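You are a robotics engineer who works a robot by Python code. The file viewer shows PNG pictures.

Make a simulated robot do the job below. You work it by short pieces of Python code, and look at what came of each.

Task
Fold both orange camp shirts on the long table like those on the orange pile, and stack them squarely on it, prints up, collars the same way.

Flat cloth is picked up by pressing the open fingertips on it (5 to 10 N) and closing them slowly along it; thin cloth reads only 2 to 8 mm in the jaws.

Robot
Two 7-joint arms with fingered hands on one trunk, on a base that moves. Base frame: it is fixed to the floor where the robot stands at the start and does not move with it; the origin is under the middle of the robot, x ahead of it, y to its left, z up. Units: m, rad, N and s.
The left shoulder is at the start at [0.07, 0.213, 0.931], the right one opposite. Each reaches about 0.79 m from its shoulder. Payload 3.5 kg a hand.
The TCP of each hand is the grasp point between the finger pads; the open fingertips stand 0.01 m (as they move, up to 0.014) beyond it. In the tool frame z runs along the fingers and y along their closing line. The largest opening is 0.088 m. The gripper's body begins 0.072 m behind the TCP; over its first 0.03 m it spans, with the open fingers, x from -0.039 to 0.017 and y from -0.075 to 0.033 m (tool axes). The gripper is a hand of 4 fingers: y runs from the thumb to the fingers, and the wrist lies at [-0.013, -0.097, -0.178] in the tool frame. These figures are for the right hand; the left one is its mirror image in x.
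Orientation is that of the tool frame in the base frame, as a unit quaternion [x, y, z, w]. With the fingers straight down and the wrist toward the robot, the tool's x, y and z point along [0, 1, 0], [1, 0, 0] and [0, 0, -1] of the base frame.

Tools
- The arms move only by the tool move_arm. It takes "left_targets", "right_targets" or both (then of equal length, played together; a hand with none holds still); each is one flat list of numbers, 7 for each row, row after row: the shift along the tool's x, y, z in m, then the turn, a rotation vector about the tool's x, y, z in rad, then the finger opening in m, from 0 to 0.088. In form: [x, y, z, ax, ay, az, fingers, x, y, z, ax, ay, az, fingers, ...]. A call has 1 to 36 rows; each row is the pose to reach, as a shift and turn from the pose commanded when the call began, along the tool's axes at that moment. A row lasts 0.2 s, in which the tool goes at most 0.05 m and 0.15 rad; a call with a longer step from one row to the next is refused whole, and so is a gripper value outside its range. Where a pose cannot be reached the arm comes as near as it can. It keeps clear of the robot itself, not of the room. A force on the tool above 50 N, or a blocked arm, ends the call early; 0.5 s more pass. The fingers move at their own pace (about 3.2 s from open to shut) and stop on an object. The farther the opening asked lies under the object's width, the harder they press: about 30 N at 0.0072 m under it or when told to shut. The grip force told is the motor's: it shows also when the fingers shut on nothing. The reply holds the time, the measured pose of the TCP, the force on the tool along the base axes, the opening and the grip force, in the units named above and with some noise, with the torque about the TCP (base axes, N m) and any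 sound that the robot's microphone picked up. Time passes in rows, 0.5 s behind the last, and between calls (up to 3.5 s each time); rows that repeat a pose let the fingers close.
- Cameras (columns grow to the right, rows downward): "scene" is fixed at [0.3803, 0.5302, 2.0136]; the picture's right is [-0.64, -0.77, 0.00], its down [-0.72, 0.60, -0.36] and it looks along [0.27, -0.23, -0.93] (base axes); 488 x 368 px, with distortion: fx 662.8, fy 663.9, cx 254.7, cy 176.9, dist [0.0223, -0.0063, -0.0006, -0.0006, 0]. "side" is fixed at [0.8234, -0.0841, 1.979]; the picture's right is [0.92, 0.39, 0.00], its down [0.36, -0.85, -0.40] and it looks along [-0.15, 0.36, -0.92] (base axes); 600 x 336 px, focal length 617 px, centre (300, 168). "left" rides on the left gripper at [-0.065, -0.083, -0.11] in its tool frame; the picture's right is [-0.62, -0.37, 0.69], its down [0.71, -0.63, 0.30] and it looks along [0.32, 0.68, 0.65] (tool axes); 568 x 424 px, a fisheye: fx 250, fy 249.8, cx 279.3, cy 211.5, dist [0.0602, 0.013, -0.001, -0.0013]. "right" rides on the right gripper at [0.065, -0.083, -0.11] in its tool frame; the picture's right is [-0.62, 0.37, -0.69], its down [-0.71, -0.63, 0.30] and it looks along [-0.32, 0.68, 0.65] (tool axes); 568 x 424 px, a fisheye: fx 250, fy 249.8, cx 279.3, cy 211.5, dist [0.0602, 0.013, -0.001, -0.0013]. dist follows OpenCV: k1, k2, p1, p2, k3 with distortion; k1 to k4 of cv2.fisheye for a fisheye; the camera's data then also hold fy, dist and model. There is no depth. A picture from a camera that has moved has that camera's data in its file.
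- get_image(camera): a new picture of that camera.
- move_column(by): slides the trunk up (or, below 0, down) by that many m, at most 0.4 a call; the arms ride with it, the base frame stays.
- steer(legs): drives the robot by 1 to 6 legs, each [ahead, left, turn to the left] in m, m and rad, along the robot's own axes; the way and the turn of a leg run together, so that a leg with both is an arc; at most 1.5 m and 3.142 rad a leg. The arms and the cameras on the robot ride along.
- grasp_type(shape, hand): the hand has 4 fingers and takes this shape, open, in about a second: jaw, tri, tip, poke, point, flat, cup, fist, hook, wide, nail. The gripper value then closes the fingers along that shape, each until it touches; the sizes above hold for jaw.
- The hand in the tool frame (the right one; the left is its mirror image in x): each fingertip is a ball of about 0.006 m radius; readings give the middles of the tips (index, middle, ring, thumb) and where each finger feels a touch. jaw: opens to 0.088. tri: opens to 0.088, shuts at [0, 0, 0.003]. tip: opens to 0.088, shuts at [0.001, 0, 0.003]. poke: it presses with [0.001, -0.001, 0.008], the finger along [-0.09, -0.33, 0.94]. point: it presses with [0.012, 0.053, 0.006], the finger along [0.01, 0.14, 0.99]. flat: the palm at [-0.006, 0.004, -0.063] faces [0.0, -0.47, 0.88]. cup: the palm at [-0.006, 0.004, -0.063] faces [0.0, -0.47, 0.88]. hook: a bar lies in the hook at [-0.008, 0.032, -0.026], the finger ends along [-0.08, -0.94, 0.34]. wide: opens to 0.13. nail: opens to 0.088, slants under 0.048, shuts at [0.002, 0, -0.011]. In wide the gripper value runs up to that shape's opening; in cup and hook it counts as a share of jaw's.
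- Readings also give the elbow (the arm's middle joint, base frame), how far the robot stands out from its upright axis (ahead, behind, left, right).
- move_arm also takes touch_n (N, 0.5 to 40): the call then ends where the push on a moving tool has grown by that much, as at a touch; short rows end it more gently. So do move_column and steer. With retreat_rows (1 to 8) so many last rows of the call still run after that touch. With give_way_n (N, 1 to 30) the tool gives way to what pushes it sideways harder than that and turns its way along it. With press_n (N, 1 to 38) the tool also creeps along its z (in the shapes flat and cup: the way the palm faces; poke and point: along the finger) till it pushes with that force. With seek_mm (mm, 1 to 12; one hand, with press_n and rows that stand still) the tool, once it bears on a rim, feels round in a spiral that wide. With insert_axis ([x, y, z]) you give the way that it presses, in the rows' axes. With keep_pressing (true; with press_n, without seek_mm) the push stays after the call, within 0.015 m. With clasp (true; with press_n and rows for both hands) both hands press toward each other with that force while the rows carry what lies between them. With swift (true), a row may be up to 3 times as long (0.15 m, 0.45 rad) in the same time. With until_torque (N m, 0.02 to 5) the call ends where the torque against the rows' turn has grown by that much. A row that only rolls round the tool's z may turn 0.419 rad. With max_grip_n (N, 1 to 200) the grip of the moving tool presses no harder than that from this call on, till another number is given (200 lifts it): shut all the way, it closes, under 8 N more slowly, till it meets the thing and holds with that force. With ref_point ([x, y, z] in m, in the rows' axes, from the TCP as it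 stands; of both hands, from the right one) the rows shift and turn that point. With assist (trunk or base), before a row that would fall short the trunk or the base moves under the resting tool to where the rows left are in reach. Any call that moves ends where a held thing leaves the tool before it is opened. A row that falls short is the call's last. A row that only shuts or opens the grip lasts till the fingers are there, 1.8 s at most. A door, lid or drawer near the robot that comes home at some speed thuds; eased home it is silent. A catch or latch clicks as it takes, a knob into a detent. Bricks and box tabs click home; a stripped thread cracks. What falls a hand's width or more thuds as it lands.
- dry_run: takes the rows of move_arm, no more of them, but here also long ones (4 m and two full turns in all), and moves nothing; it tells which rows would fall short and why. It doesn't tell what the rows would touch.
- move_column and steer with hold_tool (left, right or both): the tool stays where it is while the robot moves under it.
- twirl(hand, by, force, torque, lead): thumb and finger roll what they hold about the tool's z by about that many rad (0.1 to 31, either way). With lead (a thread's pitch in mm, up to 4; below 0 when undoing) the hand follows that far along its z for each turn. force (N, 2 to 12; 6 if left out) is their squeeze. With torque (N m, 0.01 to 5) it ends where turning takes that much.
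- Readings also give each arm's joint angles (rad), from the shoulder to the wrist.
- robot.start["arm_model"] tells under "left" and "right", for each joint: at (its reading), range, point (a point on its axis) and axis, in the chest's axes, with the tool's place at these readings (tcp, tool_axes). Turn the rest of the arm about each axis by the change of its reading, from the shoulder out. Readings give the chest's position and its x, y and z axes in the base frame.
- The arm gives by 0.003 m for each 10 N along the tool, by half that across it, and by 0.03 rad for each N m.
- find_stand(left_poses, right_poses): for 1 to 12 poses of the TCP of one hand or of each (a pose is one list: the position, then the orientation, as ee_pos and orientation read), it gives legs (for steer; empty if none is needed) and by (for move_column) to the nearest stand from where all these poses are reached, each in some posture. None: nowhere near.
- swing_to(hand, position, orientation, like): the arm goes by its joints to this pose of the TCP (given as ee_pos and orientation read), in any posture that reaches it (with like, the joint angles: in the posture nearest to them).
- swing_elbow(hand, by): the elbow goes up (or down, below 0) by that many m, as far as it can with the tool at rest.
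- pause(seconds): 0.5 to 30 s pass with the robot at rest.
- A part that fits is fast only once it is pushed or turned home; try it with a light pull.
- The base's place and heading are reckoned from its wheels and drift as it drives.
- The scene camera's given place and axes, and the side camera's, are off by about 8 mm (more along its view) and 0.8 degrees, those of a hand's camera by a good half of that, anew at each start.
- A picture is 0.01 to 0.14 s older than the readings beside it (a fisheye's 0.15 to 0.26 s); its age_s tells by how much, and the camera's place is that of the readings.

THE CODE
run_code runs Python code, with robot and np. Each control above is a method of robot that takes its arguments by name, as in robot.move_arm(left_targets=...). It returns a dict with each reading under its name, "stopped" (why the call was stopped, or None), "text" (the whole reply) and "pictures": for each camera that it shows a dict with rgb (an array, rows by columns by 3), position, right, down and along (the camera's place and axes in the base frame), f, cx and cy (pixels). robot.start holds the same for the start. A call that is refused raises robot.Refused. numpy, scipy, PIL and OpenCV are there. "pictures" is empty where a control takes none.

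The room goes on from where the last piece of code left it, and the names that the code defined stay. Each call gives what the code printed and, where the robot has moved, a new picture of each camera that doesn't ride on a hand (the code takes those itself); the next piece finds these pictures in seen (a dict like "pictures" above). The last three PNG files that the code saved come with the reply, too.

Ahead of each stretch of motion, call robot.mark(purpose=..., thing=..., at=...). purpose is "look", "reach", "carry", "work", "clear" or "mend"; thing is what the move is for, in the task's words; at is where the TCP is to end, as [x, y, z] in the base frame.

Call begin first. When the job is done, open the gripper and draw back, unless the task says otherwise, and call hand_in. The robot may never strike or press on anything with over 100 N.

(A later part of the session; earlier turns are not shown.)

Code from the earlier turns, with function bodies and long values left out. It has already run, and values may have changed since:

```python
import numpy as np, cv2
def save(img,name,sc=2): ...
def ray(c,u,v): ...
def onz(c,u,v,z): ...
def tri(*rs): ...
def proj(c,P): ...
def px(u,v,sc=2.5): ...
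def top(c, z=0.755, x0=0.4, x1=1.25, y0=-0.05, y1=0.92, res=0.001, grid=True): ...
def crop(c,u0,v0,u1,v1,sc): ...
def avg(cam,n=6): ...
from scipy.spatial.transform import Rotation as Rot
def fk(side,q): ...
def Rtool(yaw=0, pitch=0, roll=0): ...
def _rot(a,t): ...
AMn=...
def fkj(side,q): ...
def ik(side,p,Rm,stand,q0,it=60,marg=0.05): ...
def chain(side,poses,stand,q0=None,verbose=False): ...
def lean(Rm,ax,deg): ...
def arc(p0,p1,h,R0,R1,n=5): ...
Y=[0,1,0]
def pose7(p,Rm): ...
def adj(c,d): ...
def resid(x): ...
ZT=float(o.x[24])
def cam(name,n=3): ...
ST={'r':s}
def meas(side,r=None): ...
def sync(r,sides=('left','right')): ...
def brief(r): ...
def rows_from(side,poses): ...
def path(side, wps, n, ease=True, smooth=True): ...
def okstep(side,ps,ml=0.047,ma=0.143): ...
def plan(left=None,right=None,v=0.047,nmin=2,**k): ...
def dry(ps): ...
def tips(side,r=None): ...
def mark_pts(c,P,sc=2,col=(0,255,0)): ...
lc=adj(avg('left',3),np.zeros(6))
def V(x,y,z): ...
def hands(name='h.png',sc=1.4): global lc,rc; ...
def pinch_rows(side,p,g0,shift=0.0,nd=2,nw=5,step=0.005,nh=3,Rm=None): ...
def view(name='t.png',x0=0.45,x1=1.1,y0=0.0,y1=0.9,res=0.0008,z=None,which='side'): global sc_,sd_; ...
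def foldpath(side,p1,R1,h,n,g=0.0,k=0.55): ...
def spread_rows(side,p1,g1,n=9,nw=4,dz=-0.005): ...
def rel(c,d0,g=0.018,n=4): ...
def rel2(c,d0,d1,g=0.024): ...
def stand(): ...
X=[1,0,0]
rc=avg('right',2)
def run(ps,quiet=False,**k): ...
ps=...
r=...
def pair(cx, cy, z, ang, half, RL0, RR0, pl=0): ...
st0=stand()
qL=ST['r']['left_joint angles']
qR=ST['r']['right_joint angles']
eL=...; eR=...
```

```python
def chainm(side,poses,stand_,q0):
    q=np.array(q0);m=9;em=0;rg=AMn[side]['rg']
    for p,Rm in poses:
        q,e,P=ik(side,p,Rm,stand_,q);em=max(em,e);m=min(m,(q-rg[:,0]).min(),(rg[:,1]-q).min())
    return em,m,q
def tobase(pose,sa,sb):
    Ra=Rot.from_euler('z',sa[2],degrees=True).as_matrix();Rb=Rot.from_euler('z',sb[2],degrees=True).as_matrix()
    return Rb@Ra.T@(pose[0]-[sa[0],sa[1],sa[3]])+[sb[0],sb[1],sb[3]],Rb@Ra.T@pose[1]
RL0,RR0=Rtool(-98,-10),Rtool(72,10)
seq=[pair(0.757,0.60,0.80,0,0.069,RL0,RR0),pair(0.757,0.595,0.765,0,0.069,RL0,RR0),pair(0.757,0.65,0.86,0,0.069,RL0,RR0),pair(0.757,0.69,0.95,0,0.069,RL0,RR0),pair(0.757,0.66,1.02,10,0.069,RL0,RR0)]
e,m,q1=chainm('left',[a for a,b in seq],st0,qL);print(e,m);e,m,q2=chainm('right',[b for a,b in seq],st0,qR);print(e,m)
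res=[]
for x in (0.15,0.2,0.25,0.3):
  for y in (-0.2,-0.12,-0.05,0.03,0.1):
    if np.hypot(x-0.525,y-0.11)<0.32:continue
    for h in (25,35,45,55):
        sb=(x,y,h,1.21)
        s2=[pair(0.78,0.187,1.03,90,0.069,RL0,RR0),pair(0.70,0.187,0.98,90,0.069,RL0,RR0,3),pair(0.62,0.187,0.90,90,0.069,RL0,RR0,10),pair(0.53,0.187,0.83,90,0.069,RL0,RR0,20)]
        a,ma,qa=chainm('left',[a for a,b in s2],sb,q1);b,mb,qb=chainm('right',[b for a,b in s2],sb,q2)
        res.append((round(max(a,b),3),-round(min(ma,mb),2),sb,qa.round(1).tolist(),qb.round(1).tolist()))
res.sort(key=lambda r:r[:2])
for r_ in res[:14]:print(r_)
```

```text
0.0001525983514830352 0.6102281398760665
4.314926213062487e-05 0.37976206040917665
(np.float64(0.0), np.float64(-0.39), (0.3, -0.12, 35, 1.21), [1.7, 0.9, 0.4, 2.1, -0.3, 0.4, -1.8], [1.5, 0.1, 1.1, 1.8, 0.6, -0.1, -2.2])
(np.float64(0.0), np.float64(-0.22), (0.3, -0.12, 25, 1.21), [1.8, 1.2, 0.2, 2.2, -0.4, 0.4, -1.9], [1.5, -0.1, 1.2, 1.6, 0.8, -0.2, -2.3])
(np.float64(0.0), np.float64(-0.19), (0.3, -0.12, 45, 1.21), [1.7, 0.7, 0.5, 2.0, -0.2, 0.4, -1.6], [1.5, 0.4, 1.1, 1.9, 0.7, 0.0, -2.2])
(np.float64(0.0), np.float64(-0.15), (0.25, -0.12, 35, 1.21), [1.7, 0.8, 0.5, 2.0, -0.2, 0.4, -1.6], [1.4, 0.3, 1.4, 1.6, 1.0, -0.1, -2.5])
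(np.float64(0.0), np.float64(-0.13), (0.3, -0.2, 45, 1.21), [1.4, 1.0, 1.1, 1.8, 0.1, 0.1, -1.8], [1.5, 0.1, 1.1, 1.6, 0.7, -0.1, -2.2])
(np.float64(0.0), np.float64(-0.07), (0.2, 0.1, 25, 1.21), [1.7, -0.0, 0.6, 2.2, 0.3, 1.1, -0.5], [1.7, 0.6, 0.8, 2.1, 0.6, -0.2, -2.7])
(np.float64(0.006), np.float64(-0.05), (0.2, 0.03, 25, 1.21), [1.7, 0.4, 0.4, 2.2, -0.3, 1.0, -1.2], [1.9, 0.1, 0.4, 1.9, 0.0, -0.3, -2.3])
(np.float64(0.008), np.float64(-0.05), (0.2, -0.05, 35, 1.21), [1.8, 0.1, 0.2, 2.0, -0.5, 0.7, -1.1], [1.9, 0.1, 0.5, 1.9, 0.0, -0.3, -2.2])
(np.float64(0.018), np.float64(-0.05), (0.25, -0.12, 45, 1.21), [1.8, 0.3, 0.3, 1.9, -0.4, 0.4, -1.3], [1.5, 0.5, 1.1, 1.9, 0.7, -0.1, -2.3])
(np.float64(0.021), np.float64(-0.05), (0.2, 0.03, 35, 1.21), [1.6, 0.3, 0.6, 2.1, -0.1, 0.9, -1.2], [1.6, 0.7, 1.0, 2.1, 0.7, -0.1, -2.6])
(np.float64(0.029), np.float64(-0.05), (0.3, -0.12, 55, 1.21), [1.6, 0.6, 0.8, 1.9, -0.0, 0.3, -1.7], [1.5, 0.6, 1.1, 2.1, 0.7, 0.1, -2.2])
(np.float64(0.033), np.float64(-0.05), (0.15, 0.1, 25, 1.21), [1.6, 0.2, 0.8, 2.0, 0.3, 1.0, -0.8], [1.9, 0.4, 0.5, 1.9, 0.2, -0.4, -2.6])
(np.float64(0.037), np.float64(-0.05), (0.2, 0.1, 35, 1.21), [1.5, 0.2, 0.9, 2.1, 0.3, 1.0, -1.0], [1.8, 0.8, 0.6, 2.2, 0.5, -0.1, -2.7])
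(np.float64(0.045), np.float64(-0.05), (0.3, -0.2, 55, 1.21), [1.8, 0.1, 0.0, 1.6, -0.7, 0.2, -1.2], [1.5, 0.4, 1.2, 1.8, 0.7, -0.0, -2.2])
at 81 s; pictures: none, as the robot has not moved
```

```python
res=[]
for yl,yr in ((-115,-55),(-115,-35),(-125,-20),(-110,0),(-110,30),(-110,50),(-125,50)):
    RL0,RR0=Rtool(yl,-10),Rtool(yr,-10 if yr<-10 else 10)
    pre=[([0.688,0.65,0.82],Rtool(y_)) for y_ in np.linspace(80,yr,6)]
    seq=[pair(0.757,0.60,0.80,0,0.069,RL0,RR0),pair(0.757,0.595,0.765,0,0.069,RL0,RR0),pair(0.757,0.65,0.86,0,0.069,RL0,RR0),pair(0.757,0.67,0.95,5,0.069,RL0,RR0),pair(0.757,0.64,1.02,20,0.069,RL0,RR0),pair(0.78,0.55,1.05,55,0.069,RL0,RR0),pair(0.80,0.48,1.05,80,0.069,RL0,RR0)]
    e1,m1,q1=chainm('left',[a for a,b in seq],st0,qL);e2,m2,q2=chainm('right',pre+[b for a,b in seq],st0,qR)
    print(yl,yr,'pick',round(e1,3),round(m1,2),round(e2,3),round(m2,2),chain('right',pre+[b for a,b in seq],st0,qR)[0].round(3))
    res=[]
    for x in (0.12,0.16,0.2):
      for y in (0.05,0.12,0.2):
        for h in (0,10,20):
            sb=(x,y,h,1.21)
            s2=[pair(0.78,0.187,1.03,90,0.069,RL0,RR0),pair(0.70,0.187,0.98,90,0.069,RL0,RR0,3),pair(0.62,0.187,0.90,90,0.069,RL0,RR0,10),pair(0.53,0.187,0.83,90,0.069,RL0,RR0,20)]
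            a,ma,qa=chainm('left',[a for a,b in s2],sb,q1);b,mb,qb=chainm('right',[b for a,b in s2],sb,q2)
            res.append((float(round(max(a,b),3)),float(-round(min(ma,mb),2)),sb,qa.round(1).tolist(),qb.round(1).tolist()))
    res.sort(key=lambda r:r[:2])
    for r_ in res[:3]:print('    ',r_)
```

```text
-115 -55 pick 0.0 0.51 0.128 0.05 [0.    0.    0.    0.    0.    0.043 0.017 0.    0.047 0.098 0.128 0.092
 0.091]
     (0.085, -0.05, (0.2, 0.05, 0, 1.21), [1.4, 1.0, 0.4, 2.4, -0.9, 0.9, -2.3], [0.9, 0.3, 1.3, 2.1, -0.1, 1.5, -2.0])
     (0.093, -0.05, (0.2, 0.05, 10, 1.21), [1.6, 0.7, 0.3, 2.3, -0.7, 0.9, -1.9], [0.9, 0.4, 1.3, 2.2, 0.0, 1.6, -1.7])
     (0.1, -0.05, (0.16, 0.05, 0, 1.21), [1.7, 0.9, 0.3, 2.3, -0.7, 0.9, -1.9], [0.7, 0.3, 1.5, 2.0, -0.3, 1.4, -2.3])
-115 -35 pick 0.0 0.51 0.14 0.05 [0.    0.    0.    0.007 0.    0.003 0.    0.    0.019 0.066 0.096 0.071
 0.14 ]
     (0.004, -0.05, (0.12, 0.12, 10, 1.21), [1.8, 0.2, 0.5, 2.1, 0.0, 0.9, -1.0], [0.7, 0.7, 1.8, 2.1, 0.6, 1.1, -1.9])
     (0.024, -0.05, (0.12, 0.2, 0, 1.21), [1.8, 0.0, 0.6, 2.1, 0.6, 1.1, -0.2], [0.6, 0.8, 2.0, 2.1, 0.7, 0.9, -2.1])
     (0.032, -0.05, (0.12, 0.12, 0, 1.21), [1.8, 0.4, 0.3, 2.2, -0.2, 1.0, -1.1], [0.7, 0.5, 2.0, 2.0, 0.7, 1.1, -2.1])
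-125 -20 pick 0.0 0.47 0.182 0.05 [0.    0.    0.    0.    0.    0.    0.    0.    0.    0.041 0.073 0.077
 0.182]
     (0.006, -0.05, (0.16, 0.05, 10, 1.21), [1.8, 0.6, 0.3, 2.2, -0.4, 0.8, -1.7], [0.9, 0.5, 1.8, 2.1, 1.0, 1.1, -1.7])
     (0.007, -0.05, (0.2, 0.05, 0, 1.21), [1.5, 1.1, 0.3, 2.4, -0.7, 0.8, -2.3], [0.9, 0.3, 1.6, 2.0, 1.0, 1.1, -1.7])
     (0.021, -0.05, (0.16, 0.12, 0, 1.21), [1.7, 0.5, 0.2, 2.3, -0.6, 1.0, -1.6], [0.8, 0.5, 1.8, 2.1, 0.9, 1.0, -2.0])
-110 0 pick 0.0 0.51 0.103 0.05 [0.    0.    0.    0.    0.    0.    0.    0.    0.    0.    0.002 0.103
 0.   ]
     (0.0, -0.11, (0.2, 0.05, 10, 1.21), [1.6, 0.7, 0.3, 2.3, -0.8, 1.0, -1.9], [0.3, 0.7, 2.1, 2.2, 0.6, 0.7, -2.7])
     (0.0, -0.09, (0.2, 0.05, 20, 1.21), [1.7, 0.4, 0.3, 2.2, -0.5, 0.9, -1.5], [0.1, 0.8, 2.3, 2.3, 0.4, 0.7, -2.8])
     (0.0, -0.08, (0.16, 0.05, 20, 1.21), [1.7, 0.4, 0.4, 2.1, -0.2, 0.9, -1.3], [0.2, 0.8, 2.3, 2.2, 0.5, 0.6, -2.7])
-110 30 pick 0.0 0.51 0.0 0.05 [0. 0. 0. 0. 0. 0. 0. 0. 0. 0. 0. 0. 0.]
     (0.0, -0.16, (0.2, 0.05, 20, 1.21), [1.7, 0.4, 0.3, 2.2, -0.5, 0.9, -1.5], [0.8, 0.8, 1.9, 2.1, 0.8, 0.4, -2.5])
     (0.0, -0.1, (0.16, 0.2, 10, 1.21), [1.7, -0.2, 0.7, 2.1, 0.8, 1.0, 0.1], [1.1, 1.1, 1.6, 2.1, 0.7, -0.1, -2.8])
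     (0.0, -0.1, (0.2, 0.12, 20, 1.21), [1.8, -0.1, 0.4, 2.2, 0.0, 1.1, -0.7], [0.8, 1.1, 1.8, 2.3, 0.7, 0.3, -2.7])
-110 50 pick 0.0 0.51 0.0 0.29 [0. 0. 0. 0. 0. 0. 0. 0. 0. 0. 0. 0. 0.]
     (0.0, -0.1, (0.2, 0.05, 20, 1.21), [1.7, 0.4, 0.3, 2.2, -0.5, 0.9, -1.5], [1.2, 0.7, 1.5, 2.0, 0.9, 0.1, -2.6])
     (0.0, -0.07, (0.2, 0.12, 20, 1.21), [1.8, -0.1, 0.4, 2.2, 0.0, 1.1, -0.7], [1.3, 0.9, 1.4, 2.2, 0.8, 0.0, -2.7])
     (0.0, -0.05, (0.2, 0.2, 10, 1.21), [1.7, -0.4, 0.7, 2.2, 1.3, 1.1, 0.6], [1.5, 0.9, 1.1, 2.1, 0.7, -0.1, -2.8])
-125 50 pick 0.0 0.47 0.0 0.29 [0. 0. 0. 0. 0. 0. 0. 0. 0. 0. 0. 0. 0.]
     (0.0, -0.1, (0.2, 0.05, 20, 1.21), [1.7, 0.4, 0.4, 2.2, -0.4, 0.8, -1.7], [1.2, 0.7, 1.5, 2.0, 0.9, 0.1, -2.6])
     (0.0, -0.07, (0.2, 0.12, 20, 1.21), [1.8, 0.1, 0.4, 2.2, -0.2, 1.0, -1.3], [1.3, 0.9, 1.4, 2.2, 0.8, 0.0, -2.7])
     (0.0, -0.05, (0.2, 0.2, 10, 1.21), [1.8, -0.2, 0.6, 2.2, 0.6, 1.1, -0.3], [1.5, 0.9, 1.1, 2.1, 0.7, -0.1, -2.8])
at 81 s; pictures: none, as the robot has not moved
```

```python
RL0,RR0=Rtool(-102,-10),Rtool(60,9)
seq=[pair(0.757,0.60,0.80,0,0.069,RL0,RR0),pair(0.757,0.595,0.765,0,0.069,RL0,RR0),pair(0.757,0.65,0.86,0,0.069,RL0,RR0),pair(0.757,0.68,0.95,5,0.069,RL0,RR0),pair(0.757,0.65,1.02,20,0.069,RL0,RR0),pair(0.78,0.58,1.06,55,0.069,RL0,RR0)]
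e1,m1,q1=chainm('left',[a for a,b in seq],st0,qL);e2,m2,q2=chainm('right',[b for a,b in seq],st0,qR);print(e1,m1,e2,m2)
res=[]
for x in (0.18,0.22,0.26,0.3):
  for y in (-0.12,-0.07,-0.02,0.03,0.08):
    if np.hypot(x-0.525,y-0.11)<0.315:continue
    for h in (20,27,35):
        sb=(x,y,h,1.21)
        s2=[pair(0.77,0.187,1.03,90,0.069,RL0,RR0),pair(0.70,0.187,0.98,90,0.069,RL0,RR0,3),pair(0.62,0.187,0.90,90,0.069,RL0,RR0,10),pair(0.53,0.187,0.83,90,0.069,RL0,RR0,22)]
        a,ma,qa=chainm('left',[a for a,b in s2],sb,q1);b,mb,qb=chainm('right',[b for a,b in s2],sb,q2)
        res.append((float(round(max(a,b),3)),float(-round(min(ma,mb),2)),sb,qa.round(1).tolist(),qb.round(1).tolist()))
res.sort(key=lambda r:r[:2])
for r_ in res[:14]:print('    ',r_)
r=dry({'left':[(a[0],a[1],0.02) for a,b in seq],'right':[(b[0],b[1],0.02) for a,b in seq]})
```

```text
0.0001764352724184043 0.46224177012358725 4.8292229375915733e-05 0.4084684034020514
     (0.0, -0.4, (0.3, -0.12, 35, 1.21), [1.8, 0.9, 0.3, 2.1, -0.4, 0.4, -1.8], [1.4, 0.2, 1.2, 1.9, 0.7, 0.2, -2.1])
     (0.0, -0.36, (0.26, -0.12, 35, 1.21), [1.7, 0.8, 0.4, 2.0, -0.4, 0.4, -1.7], [1.4, 0.3, 1.3, 1.8, 0.8, 0.1, -2.2])
     (0.0, -0.33, (0.3, -0.12, 27, 1.21), [1.8, 1.1, 0.2, 2.2, -0.5, 0.4, -2.0], [1.4, 0.1, 1.3, 1.7, 0.8, 0.1, -2.2])
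     (0.0, -0.32, (0.26, -0.07, 35, 1.21), [1.7, 0.7, 0.4, 2.1, -0.4, 0.6, -1.7], [1.4, 0.4, 1.2, 2.0, 0.7, 0.2, -2.2])
     (0.0, -0.31, (0.26, -0.07, 27, 1.21), [1.7, 0.9, 0.3, 2.2, -0.5, 0.6, -1.9], [1.4, 0.3, 1.3, 1.9, 0.8, 0.1, -2.3])
     (0.0, -0.29, (0.26, -0.12, 27, 1.21), [1.8, 1.0, 0.3, 2.1, -0.4, 0.4, -1.8], [1.3, 0.1, 1.4, 1.7, 0.9, 0.1, -2.4])
     (0.0, -0.25, (0.22, -0.02, 27, 1.21), [1.7, 0.6, 0.4, 2.2, -0.5, 0.8, -1.6], [1.4, 0.5, 1.3, 2.0, 0.8, 0.1, -2.4])
     (0.0, -0.25, (0.26, -0.07, 20, 1.21), [1.7, 1.1, 0.3, 2.3, -0.6, 0.6, -2.0], [1.3, 0.1, 1.4, 1.8, 0.9, 0.1, -2.4])
     (0.0, -0.21, (0.22, 0.03, 27, 1.21), [1.7, 0.3, 0.3, 2.2, -0.6, 1.0, -1.5], [1.4, 0.6, 1.2, 2.1, 0.8, 0.1, -2.5])
     (0.0, -0.18, (0.3, -0.12, 20, 1.21), [2.0, 1.4, 0.1, 2.2, -0.4, 0.3, -2.1], [1.3, -0.1, 1.3, 1.6, 0.9, 0.1, -2.3])
     (0.0, -0.17, (0.22, 0.03, 20, 1.21), [1.6, 0.5, 0.2, 2.3, -0.9, 1.0, -1.8], [1.4, 0.5, 1.3, 2.0, 0.8, 0.1, -2.5])
     (0.0, -0.16, (0.22, -0.07, 35, 1.21), [1.7, 0.6, 0.5, 2.0, -0.3, 0.5, -1.6], [1.4, 0.5, 1.3, 1.9, 0.8, 0.1, -2.4])
     (0.0, -0.12, (0.22, -0.02, 35, 1.21), [1.7, 0.4, 0.4, 2.1, -0.4, 0.7, -1.5], [1.4, 0.7, 1.2, 2.1, 0.8, 0.2, -2.4])
     (0.0, -0.11, (0.22, -0.12, 35, 1.21), [1.7, 0.7, 0.6, 1.9, -0.2, 0.4, -1.6], [1.2, 0.4, 1.6, 1.7, 1.1, 0.2, -2.5])
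6 rows; dry: every row is in reach
left fingertips at the last pose, as now bent (base frame): [[0.828, 0.62, 1.054], [0.839, 0.63, 1.054], [0.849, 0.639, 1.057], [0.808, 0.651, 1.061]]
right fingertips at the last pose, as now bent (base frame): [[0.728, 0.537, 1.06], [0.74, 0.543, 1.06], [0.753, 0.549, 1.063], [0.747, 0.506, 1.054]]
at 81 s; pictures: scene, side
```

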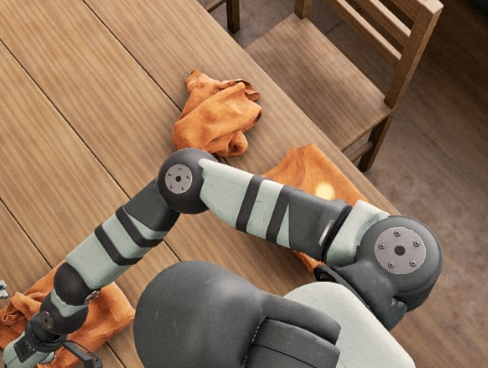

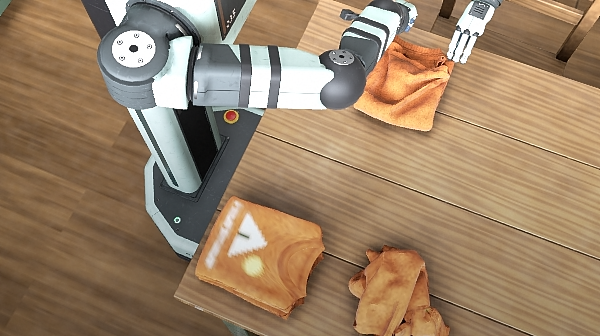

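```python
pL=np.array([0.822,0.594,0.768]);pR=np.array([0.688,0.587,0.768])
ps=plan(left=[(np.array([0.828,0.64,0.835]),Rtool(-100,3),0.03),(pL+[0,0,0.028],RL0,0.03)],right=[(np.array([0.688,0.63,0.835]),Rtool(66,7),0.03),(pR+[0,0,0.028],RR0,0.03)],v=0.035)
robot.mark(purpose='reach',thing='folded shirt, by the corners of its fold',at=pR.tolist())
r=run(ps);hands()
print(tips('left').round(3),tips('right').round(3))
save(np.hstack([top(lc,ZT+0.006,0.62,0.9,0.52,0.8,0.0004),top(rc,ZT+0.006,0.62,0.9,0.52,0.8,0.0004)]),'a.png',1)
```

```text
t 83.3 stopped: None
  left [0.8221, 0.5932, 0.7958] F [0.3, 0.3, -0.2] w 0.0304 gf 0.1 q [1.69, 0.26, 0.53, 1.35, 0.14, -0.53, -1.98]
  right [0.689, 0.5857, 0.7963] F [0.0, -0.2, 0.1] w 0.0286 gf 0.0 q [1.34, 0.19, 0.92, 1.87, 0.06, 0.69, -1.48]
[[0.813 0.575 0.789]
 [0.826 0.572 0.789]
 [0.841 0.568 0.792]
 [0.827 0.614 0.798]] [[0.696 0.607 0.797]
 [0.707 0.599 0.797]
 [0.72  0.592 0.8  ]
 [0.679 0.568 0.791]]
at 83 s; pictures: scene, side, h.png, a.png
```

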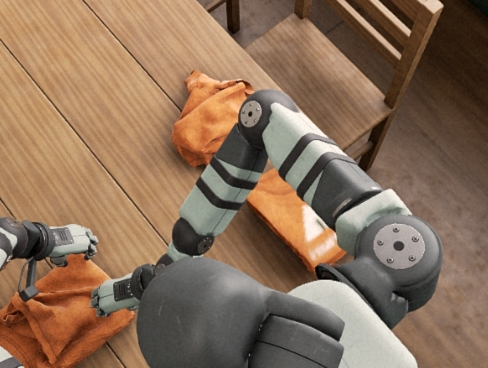

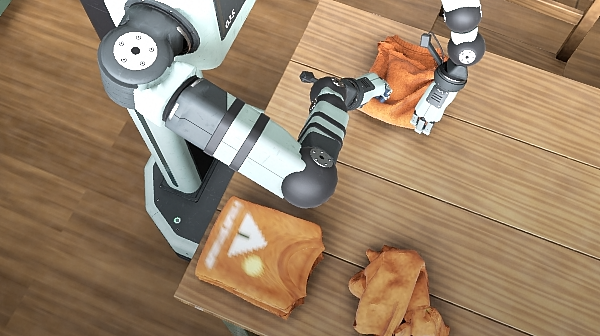

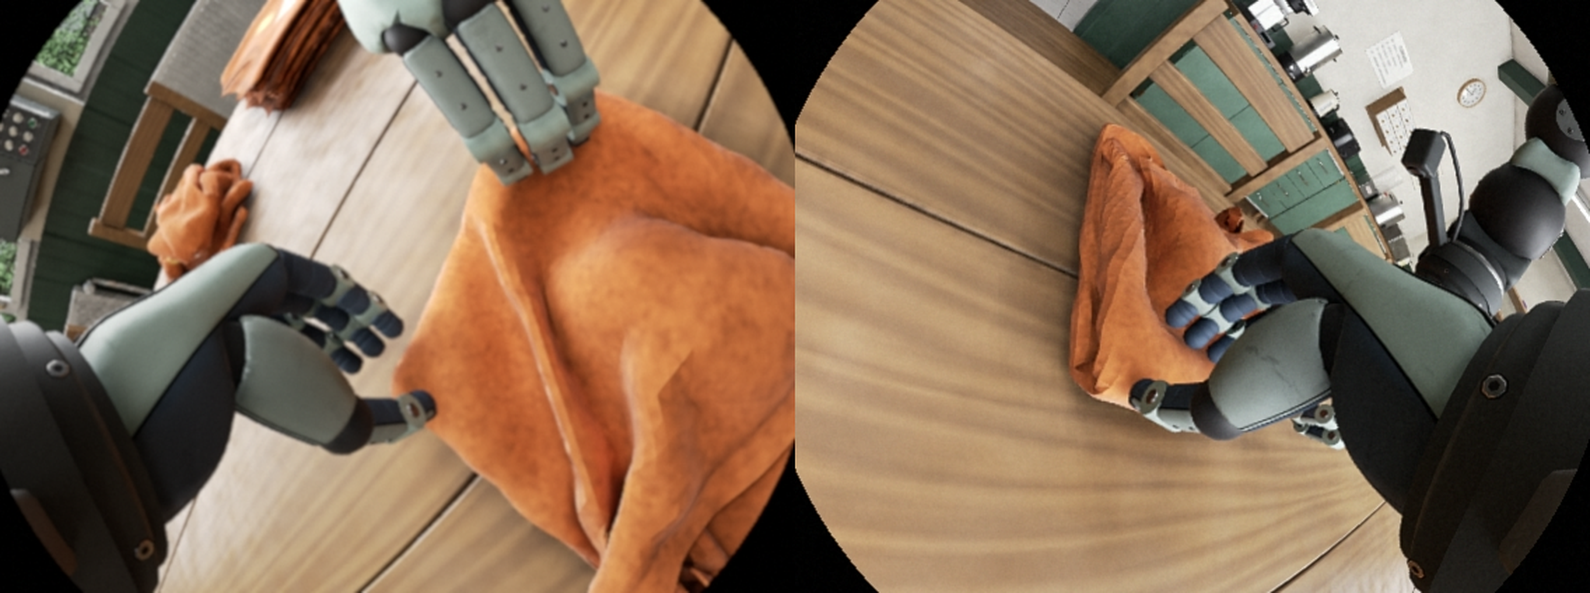

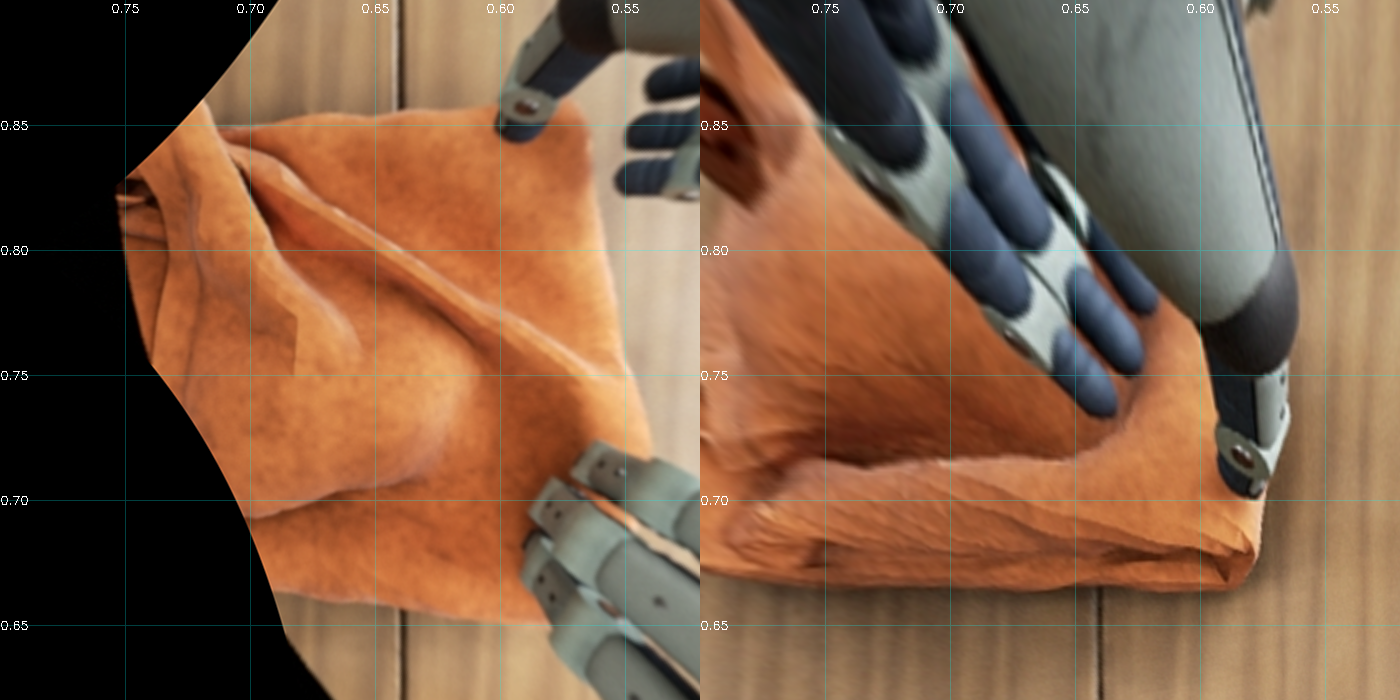

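```python
pL=np.array([0.825,0.586,0.769]);pR=np.array([0.686,0.586,0.769])
r=run({'left':pinch_rows('left',pL,0.03,-0.008,nd=3,nw=5,step=0.0045),'right':pinch_rows('right',pR,0.03,0.008,nd=3,nw=5,step=0.0045)},press_n=8,max_grip_n=16)
print(r['left_fingertips'],r['right_fingertips'])
hands();save(np.hstack([crop(lc,200,150,380,330,4),crop(rc,200,170,380,350,4)]),'a.png',1)
```

```text
t 87.4 stopped: None
  left [0.8269, 0.5922, 0.7635] F [-1.3, -0.3, 8.4] w 0.0094 gf 15.8 q [1.58, 0.22, 0.52, 1.21, 0.09, -0.56, -1.99]
  right [0.6904, 0.5954, 0.7631] F [-0.1, -1.1, 8.1] w 0.0111 gf 15.9 q [1.27, 0.13, 0.87, 1.73, -0.03, 0.65, -1.53]
[[-0.0045, 0.0093, 0.0033], [0.0088, 0.0113, 0.0028], [0.0227, 0.0071, 0.0015], [-0.0011, -0.0043, 0.0007]] [[0.0054, 0.0105, 0.003], [-0.0092, 0.0096, 0.0022], [-0.0229, 0.009, 0.0015], [0.0002, -0.0066, -0.0014]]
at 88 s; pictures: scene, side, h.png, a.png
```

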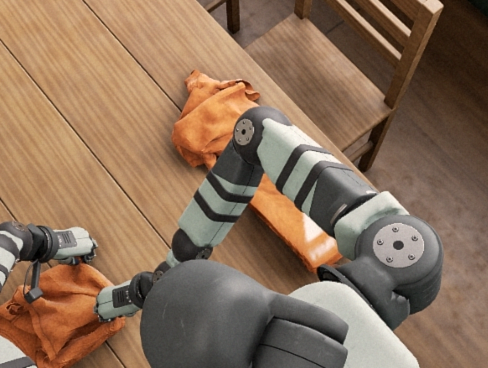

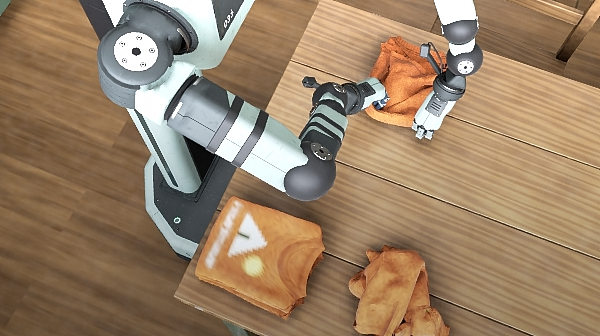

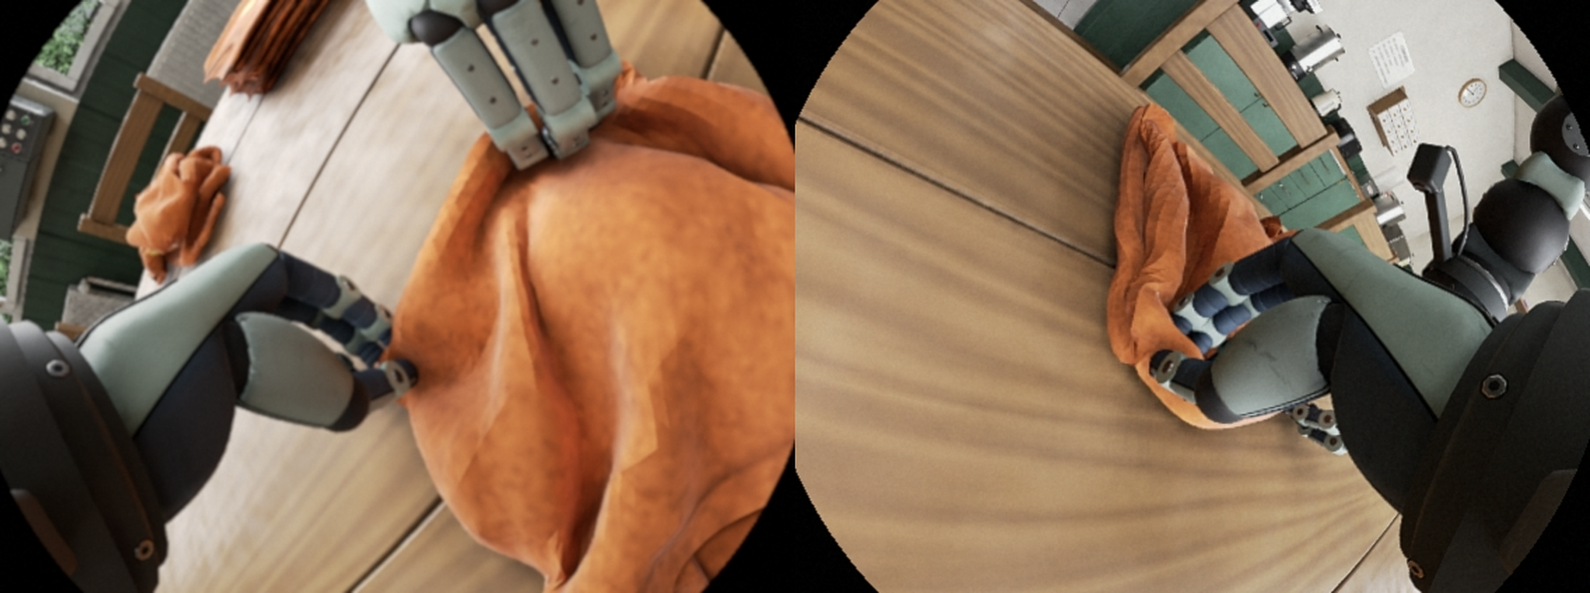

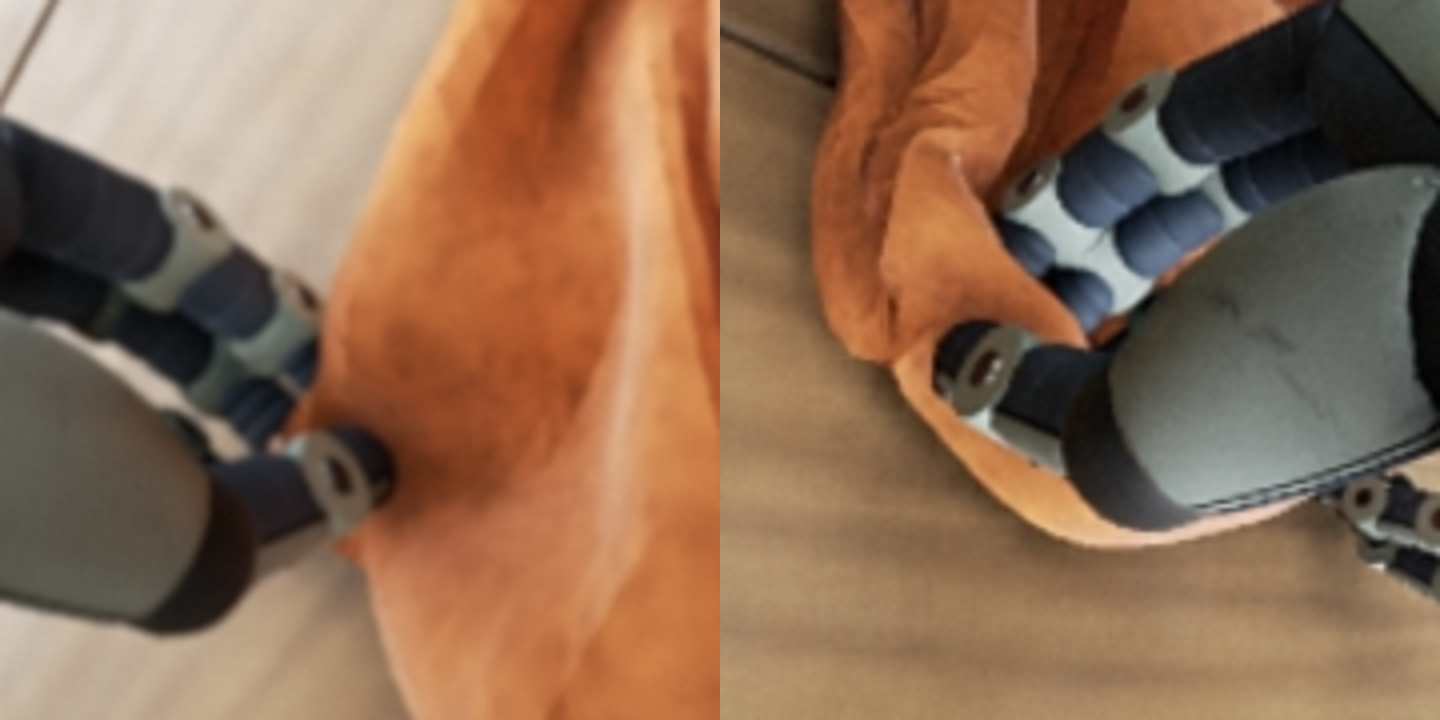

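```python
def pw(*a,g=0.0,**k):
    l,r_=pair(*a,**k);return (l[0],l[1],g),(r_[0],r_[1],g)
def plan2(lst,**k): return plan(left=[a for a,b in lst],right=[b for a,b in lst],**k)
RL1,RR1=Rtool(-100,-3),Rtool(62,3)
ps=plan2([pw(0.758,0.598,0.79,0,0.069,RL0,RR0),pw(0.758,0.63,0.86,0,0.070,RL1,RR1),pw(0.758,0.655,0.93,0,0.070,RL1,RR1)],v=0.025)
robot.mark(purpose='carry',thing='folded shirt to the orange pile',at=[0.53,0.118,0.83])
r=run(ps);hands()
```

```text
t 90.7 stopped: None
  left [0.8286, 0.6581, 0.9294] F [-1.2, -0.2, -0.5] w 0.0056 gf 16.0 q [2.06, 0.5, 0.44, 1.55, 0.09, -0.77, -1.97]
  right [0.6864, 0.6541, 0.9291] F [1.2, 0.0, -0.1] w 0.0094 gf 15.6 q [1.64, -0.04, 1.32, 1.88, 0.8, 0.51, -0.88]
at 91 s; pictures: scene, side, h.png
```

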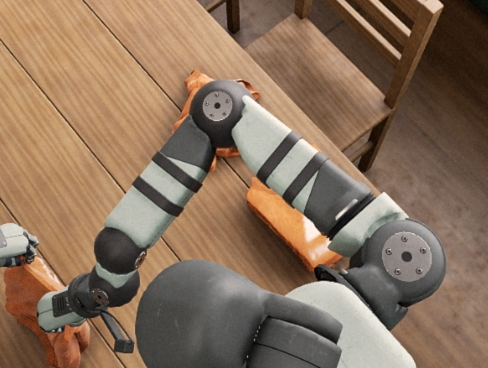

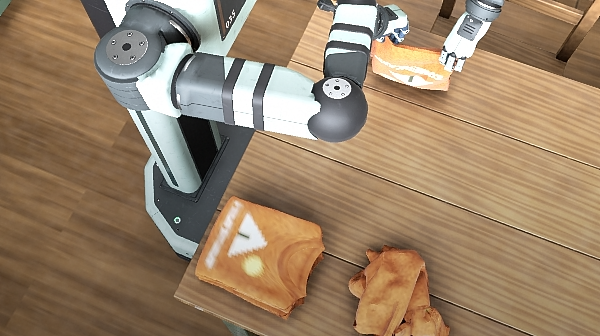

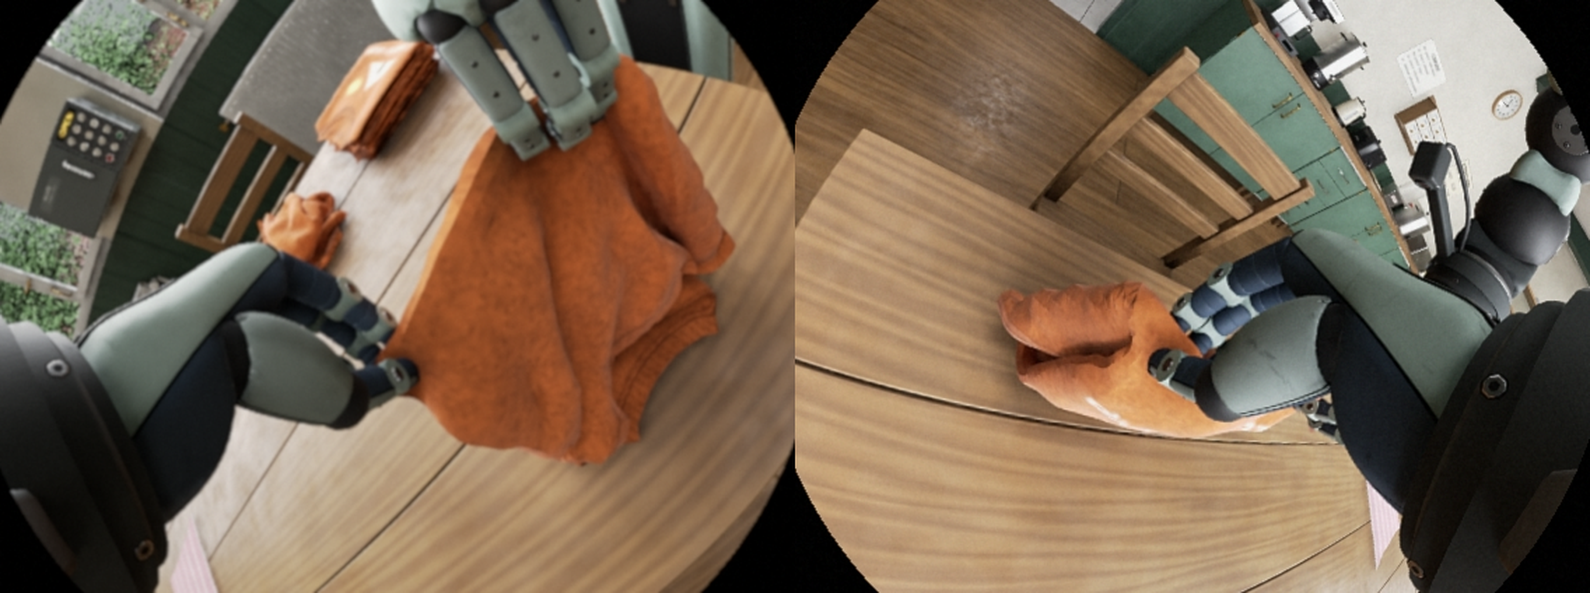

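```python
ps=plan2([pw(0.77,0.645,1.01,8,0.069,RL1,RR1),pw(0.82,0.56,1.055,36,0.069,RL1,RR1),pw(0.89,0.45,1.06,63,0.069,RL1,RR1)],v=0.035)
r=dry(ps)
if 'every row' in r['text']:
    r=run(ps)
    r=robot.steer(legs=[[-0.135,-0.27,0.0],[-0.02,-0.234,0.471]]);sync(r);brief(r);print(r['robot x, y, heading'],stand());hands()
```

```text
14 rows; dry: every row is in reach
left fingertips at the last pose, as now bent (base frame): [[0.927, 0.502, 1.055], [0.934, 0.514, 1.056], [0.939, 0.528, 1.058], [0.918, 0.513, 1.059]]
right fingertips at the last pose, as now bent (base frame): [[0.849, 0.394, 1.056], [0.862, 0.401, 1.057], [0.874, 0.408, 1.058], [0.861, 0.384, 1.059]]
t 98.4 stopped: None
  left [0.9224, 0.5117, 1.0591] F [-0.1, -1.9, 0.0] w 0.0054 gf 16.0 q [2.2, 0.22, 0.83, 1.49, 0.52, -0.27, -0.77]
  right [0.8592, 0.3883, 1.0583] F [0.3, 1.2, -0.2] w 0.0092 gf 16.3 q [2.03, 0.26, 0.83, 1.08, 0.75, -1.34, -2.54]
t 102.4 stopped: None
  left [0.7447, 0.2794, 1.0592] F [0.9, -1.8, -0.2] w 0.0054 gf 16.7 q [2.2, 0.22, 0.83, 1.49, 0.52, -0.27, -0.77]
  right [0.7463, 0.1411, 1.0583] F [-0.2, 1.4, 0.0] w 0.0092 gf 16.5 q [2.03, 0.25, 0.83, 1.08, 0.75, -1.34, -2.54]
[0.2389, -0.022, 0.487] (0.2439, -0.0179, np.float64(28.020584935714567), 1.2102)
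at 103 s; pictures: scene, side, h.png
```

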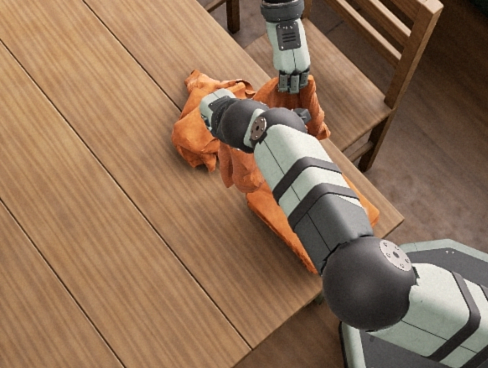

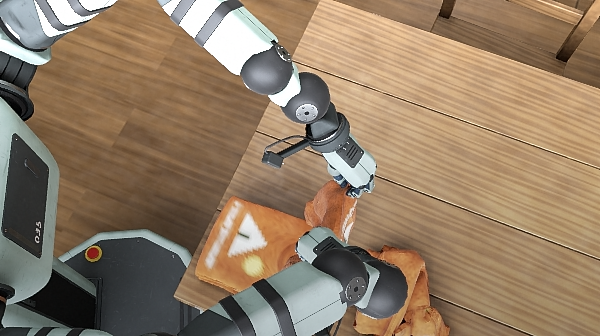

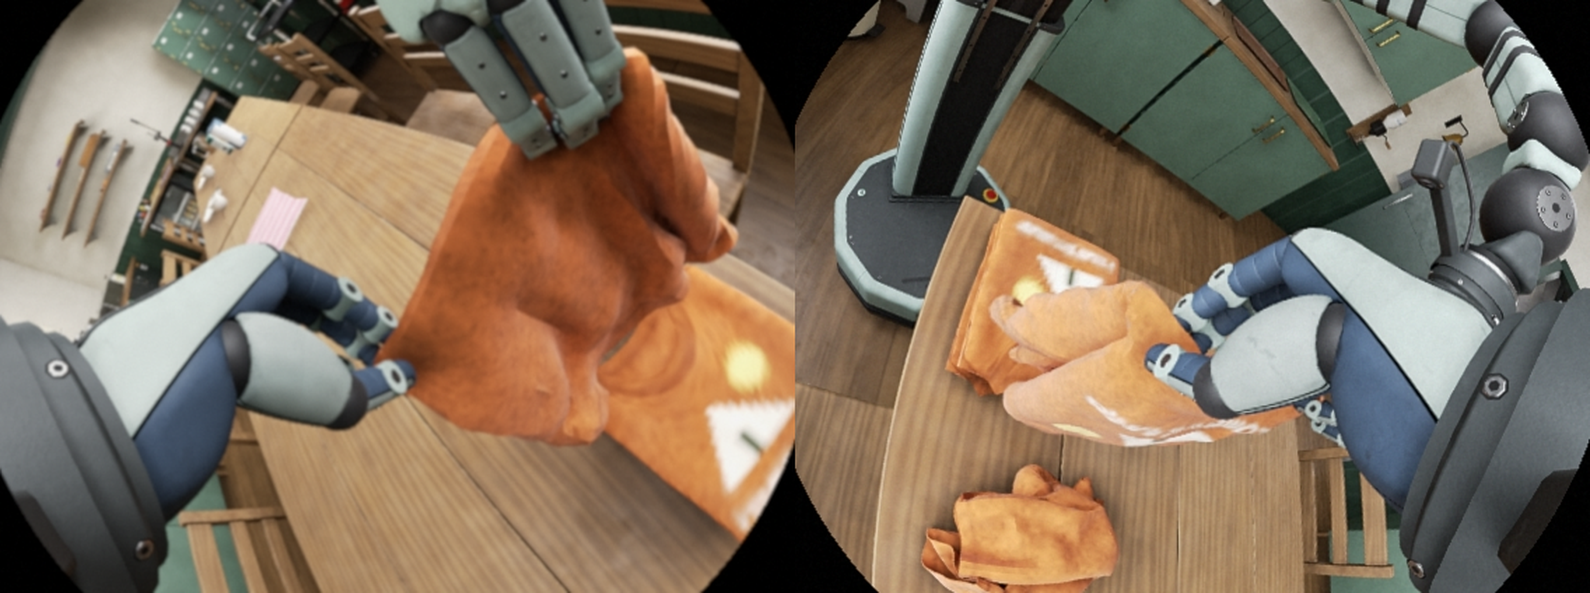

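```python
lc=avg('left',4);rc=avg('right',4)
save(np.hstack([top(lc,0.804,0.45,0.8,0.0,0.35,0.0005),top(rc,0.804,0.45,0.8,0.0,0.35,0.0005)]),'a.png',1)
save(np.hstack([top(lc,ZT,0.45,1.1,0.0,0.65,0.001),top(rc,ZT,0.45,1.1,0.0,0.65,0.001)]),'b.png',1)
sd_=cam('side');sc_=cam('scene')
T=np.vstack([tips('left'),tips('right')])
a=mark_pts(sd_,T,6)[900:1700,1700:2500];b=mark_pts(sc_,T,6)[200:1000,1150:2100]
save(np.hstack([a,b]),'c.png',1)
```

```text
at 104 s; pictures: a.png, b.png, c.png
```

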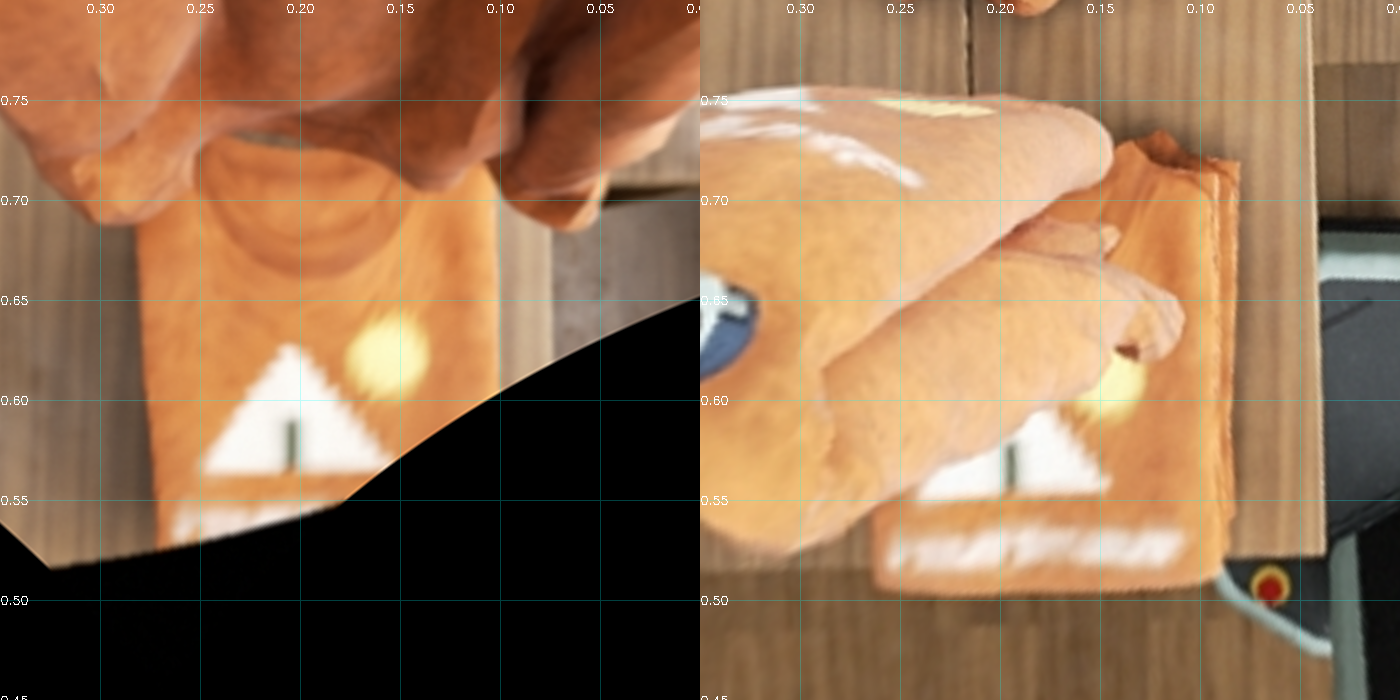

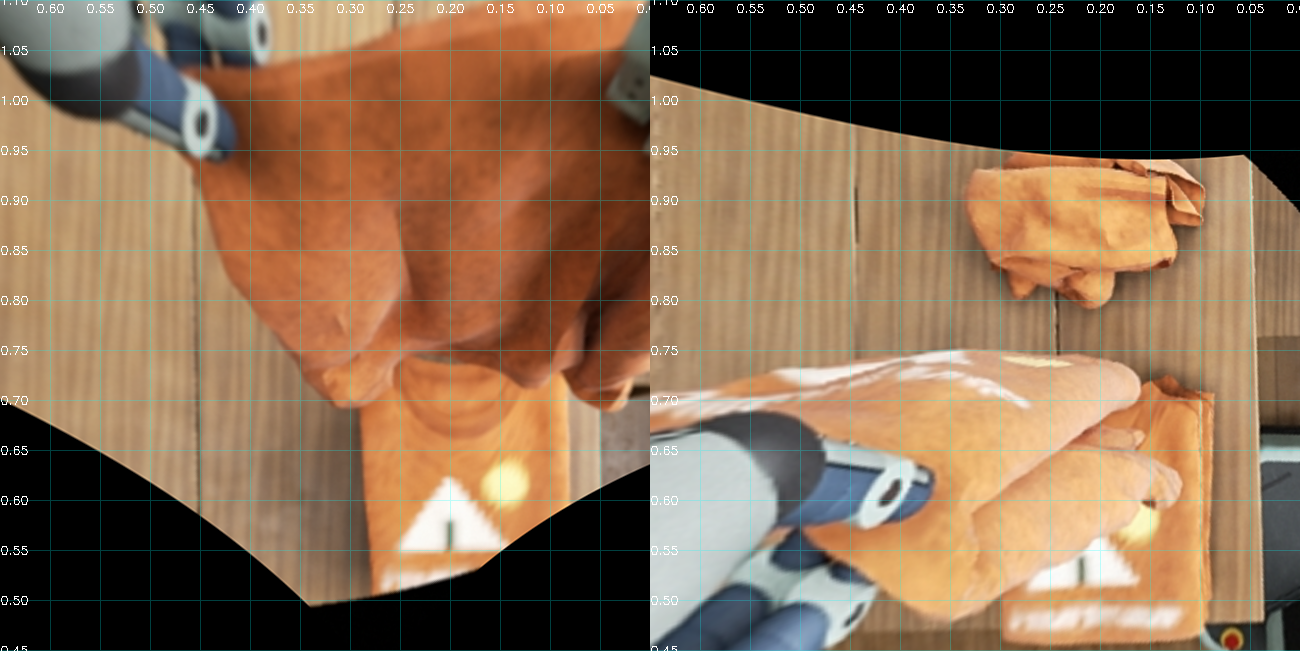

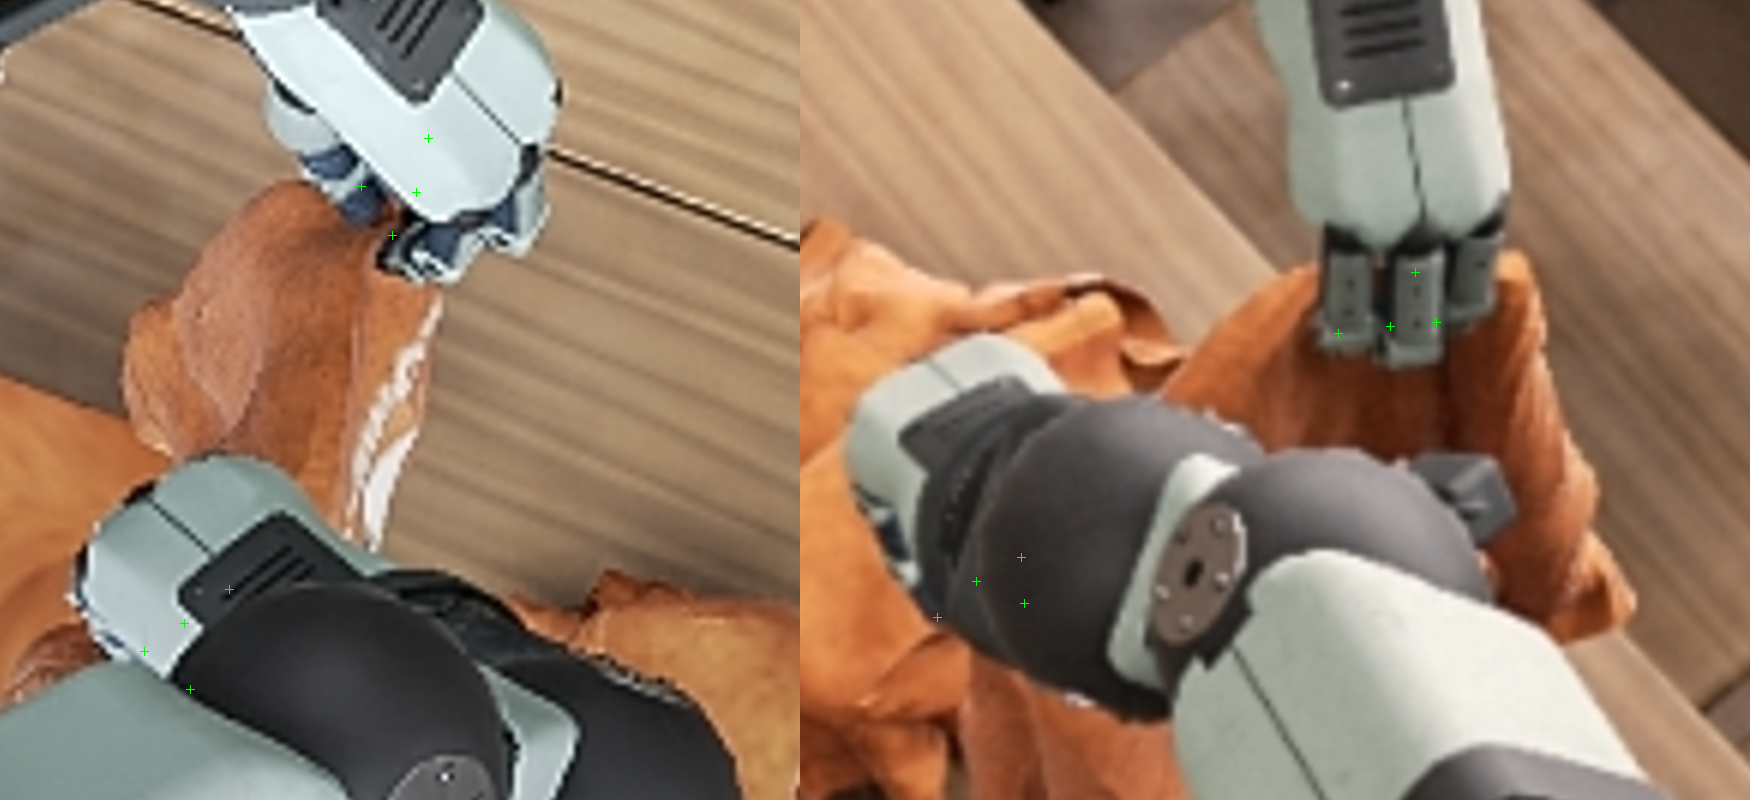

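```python
YC=0.189
lay=[pw(0.782,YC+0.004,1.025,90,0.069,RL1,RR1,0),pw(0.785,YC,0.98,90,0.069,RL1,RR1,2),pw(0.72,YC,0.94,90,0.069,RL1,RR1,8),pw(0.64,YC,0.895,90,0.069,RL1,RR1,15),pw(0.535,YC,0.838,90,0.069,RL1,RR1,24)]
r=dry(plan2(lay,v=0.025))
if 'every row' in r['text']:
    r=run(plan2(lay[:4],v=0.025));hands()
```

```text
22 rows; dry: every row is in reach
left fingertips at the last pose, as now bent (base frame): [[0.543, 0.252, 0.838], [0.545, 0.266, 0.839], [0.542, 0.281, 0.84], [0.531, 0.26, 0.836]]
right fingertips at the last pose, as now bent (base frame): [[0.526, 0.123, 0.832], [0.532, 0.134, 0.835], [0.538, 0.145, 0.839], [0.537, 0.116, 0.839]]
t 108.3 stopped: None
  left [0.6389, 0.2593, 0.8953] F [0.7, -1.1, -0.2] w 0.0054 gf 15.8 q [1.9, 0.46, 0.6, 2.05, 0.01, 0.61, -1.08]
  right [0.6387, 0.1213, 0.8953] F [0.1, 1.2, -0.1] w 0.0092 gf 16.1 q [1.83, 0.46, 0.96, 1.82, 0.62, -0.37, -2.37]
at 108 s; pictures: scene, side, h.png
```

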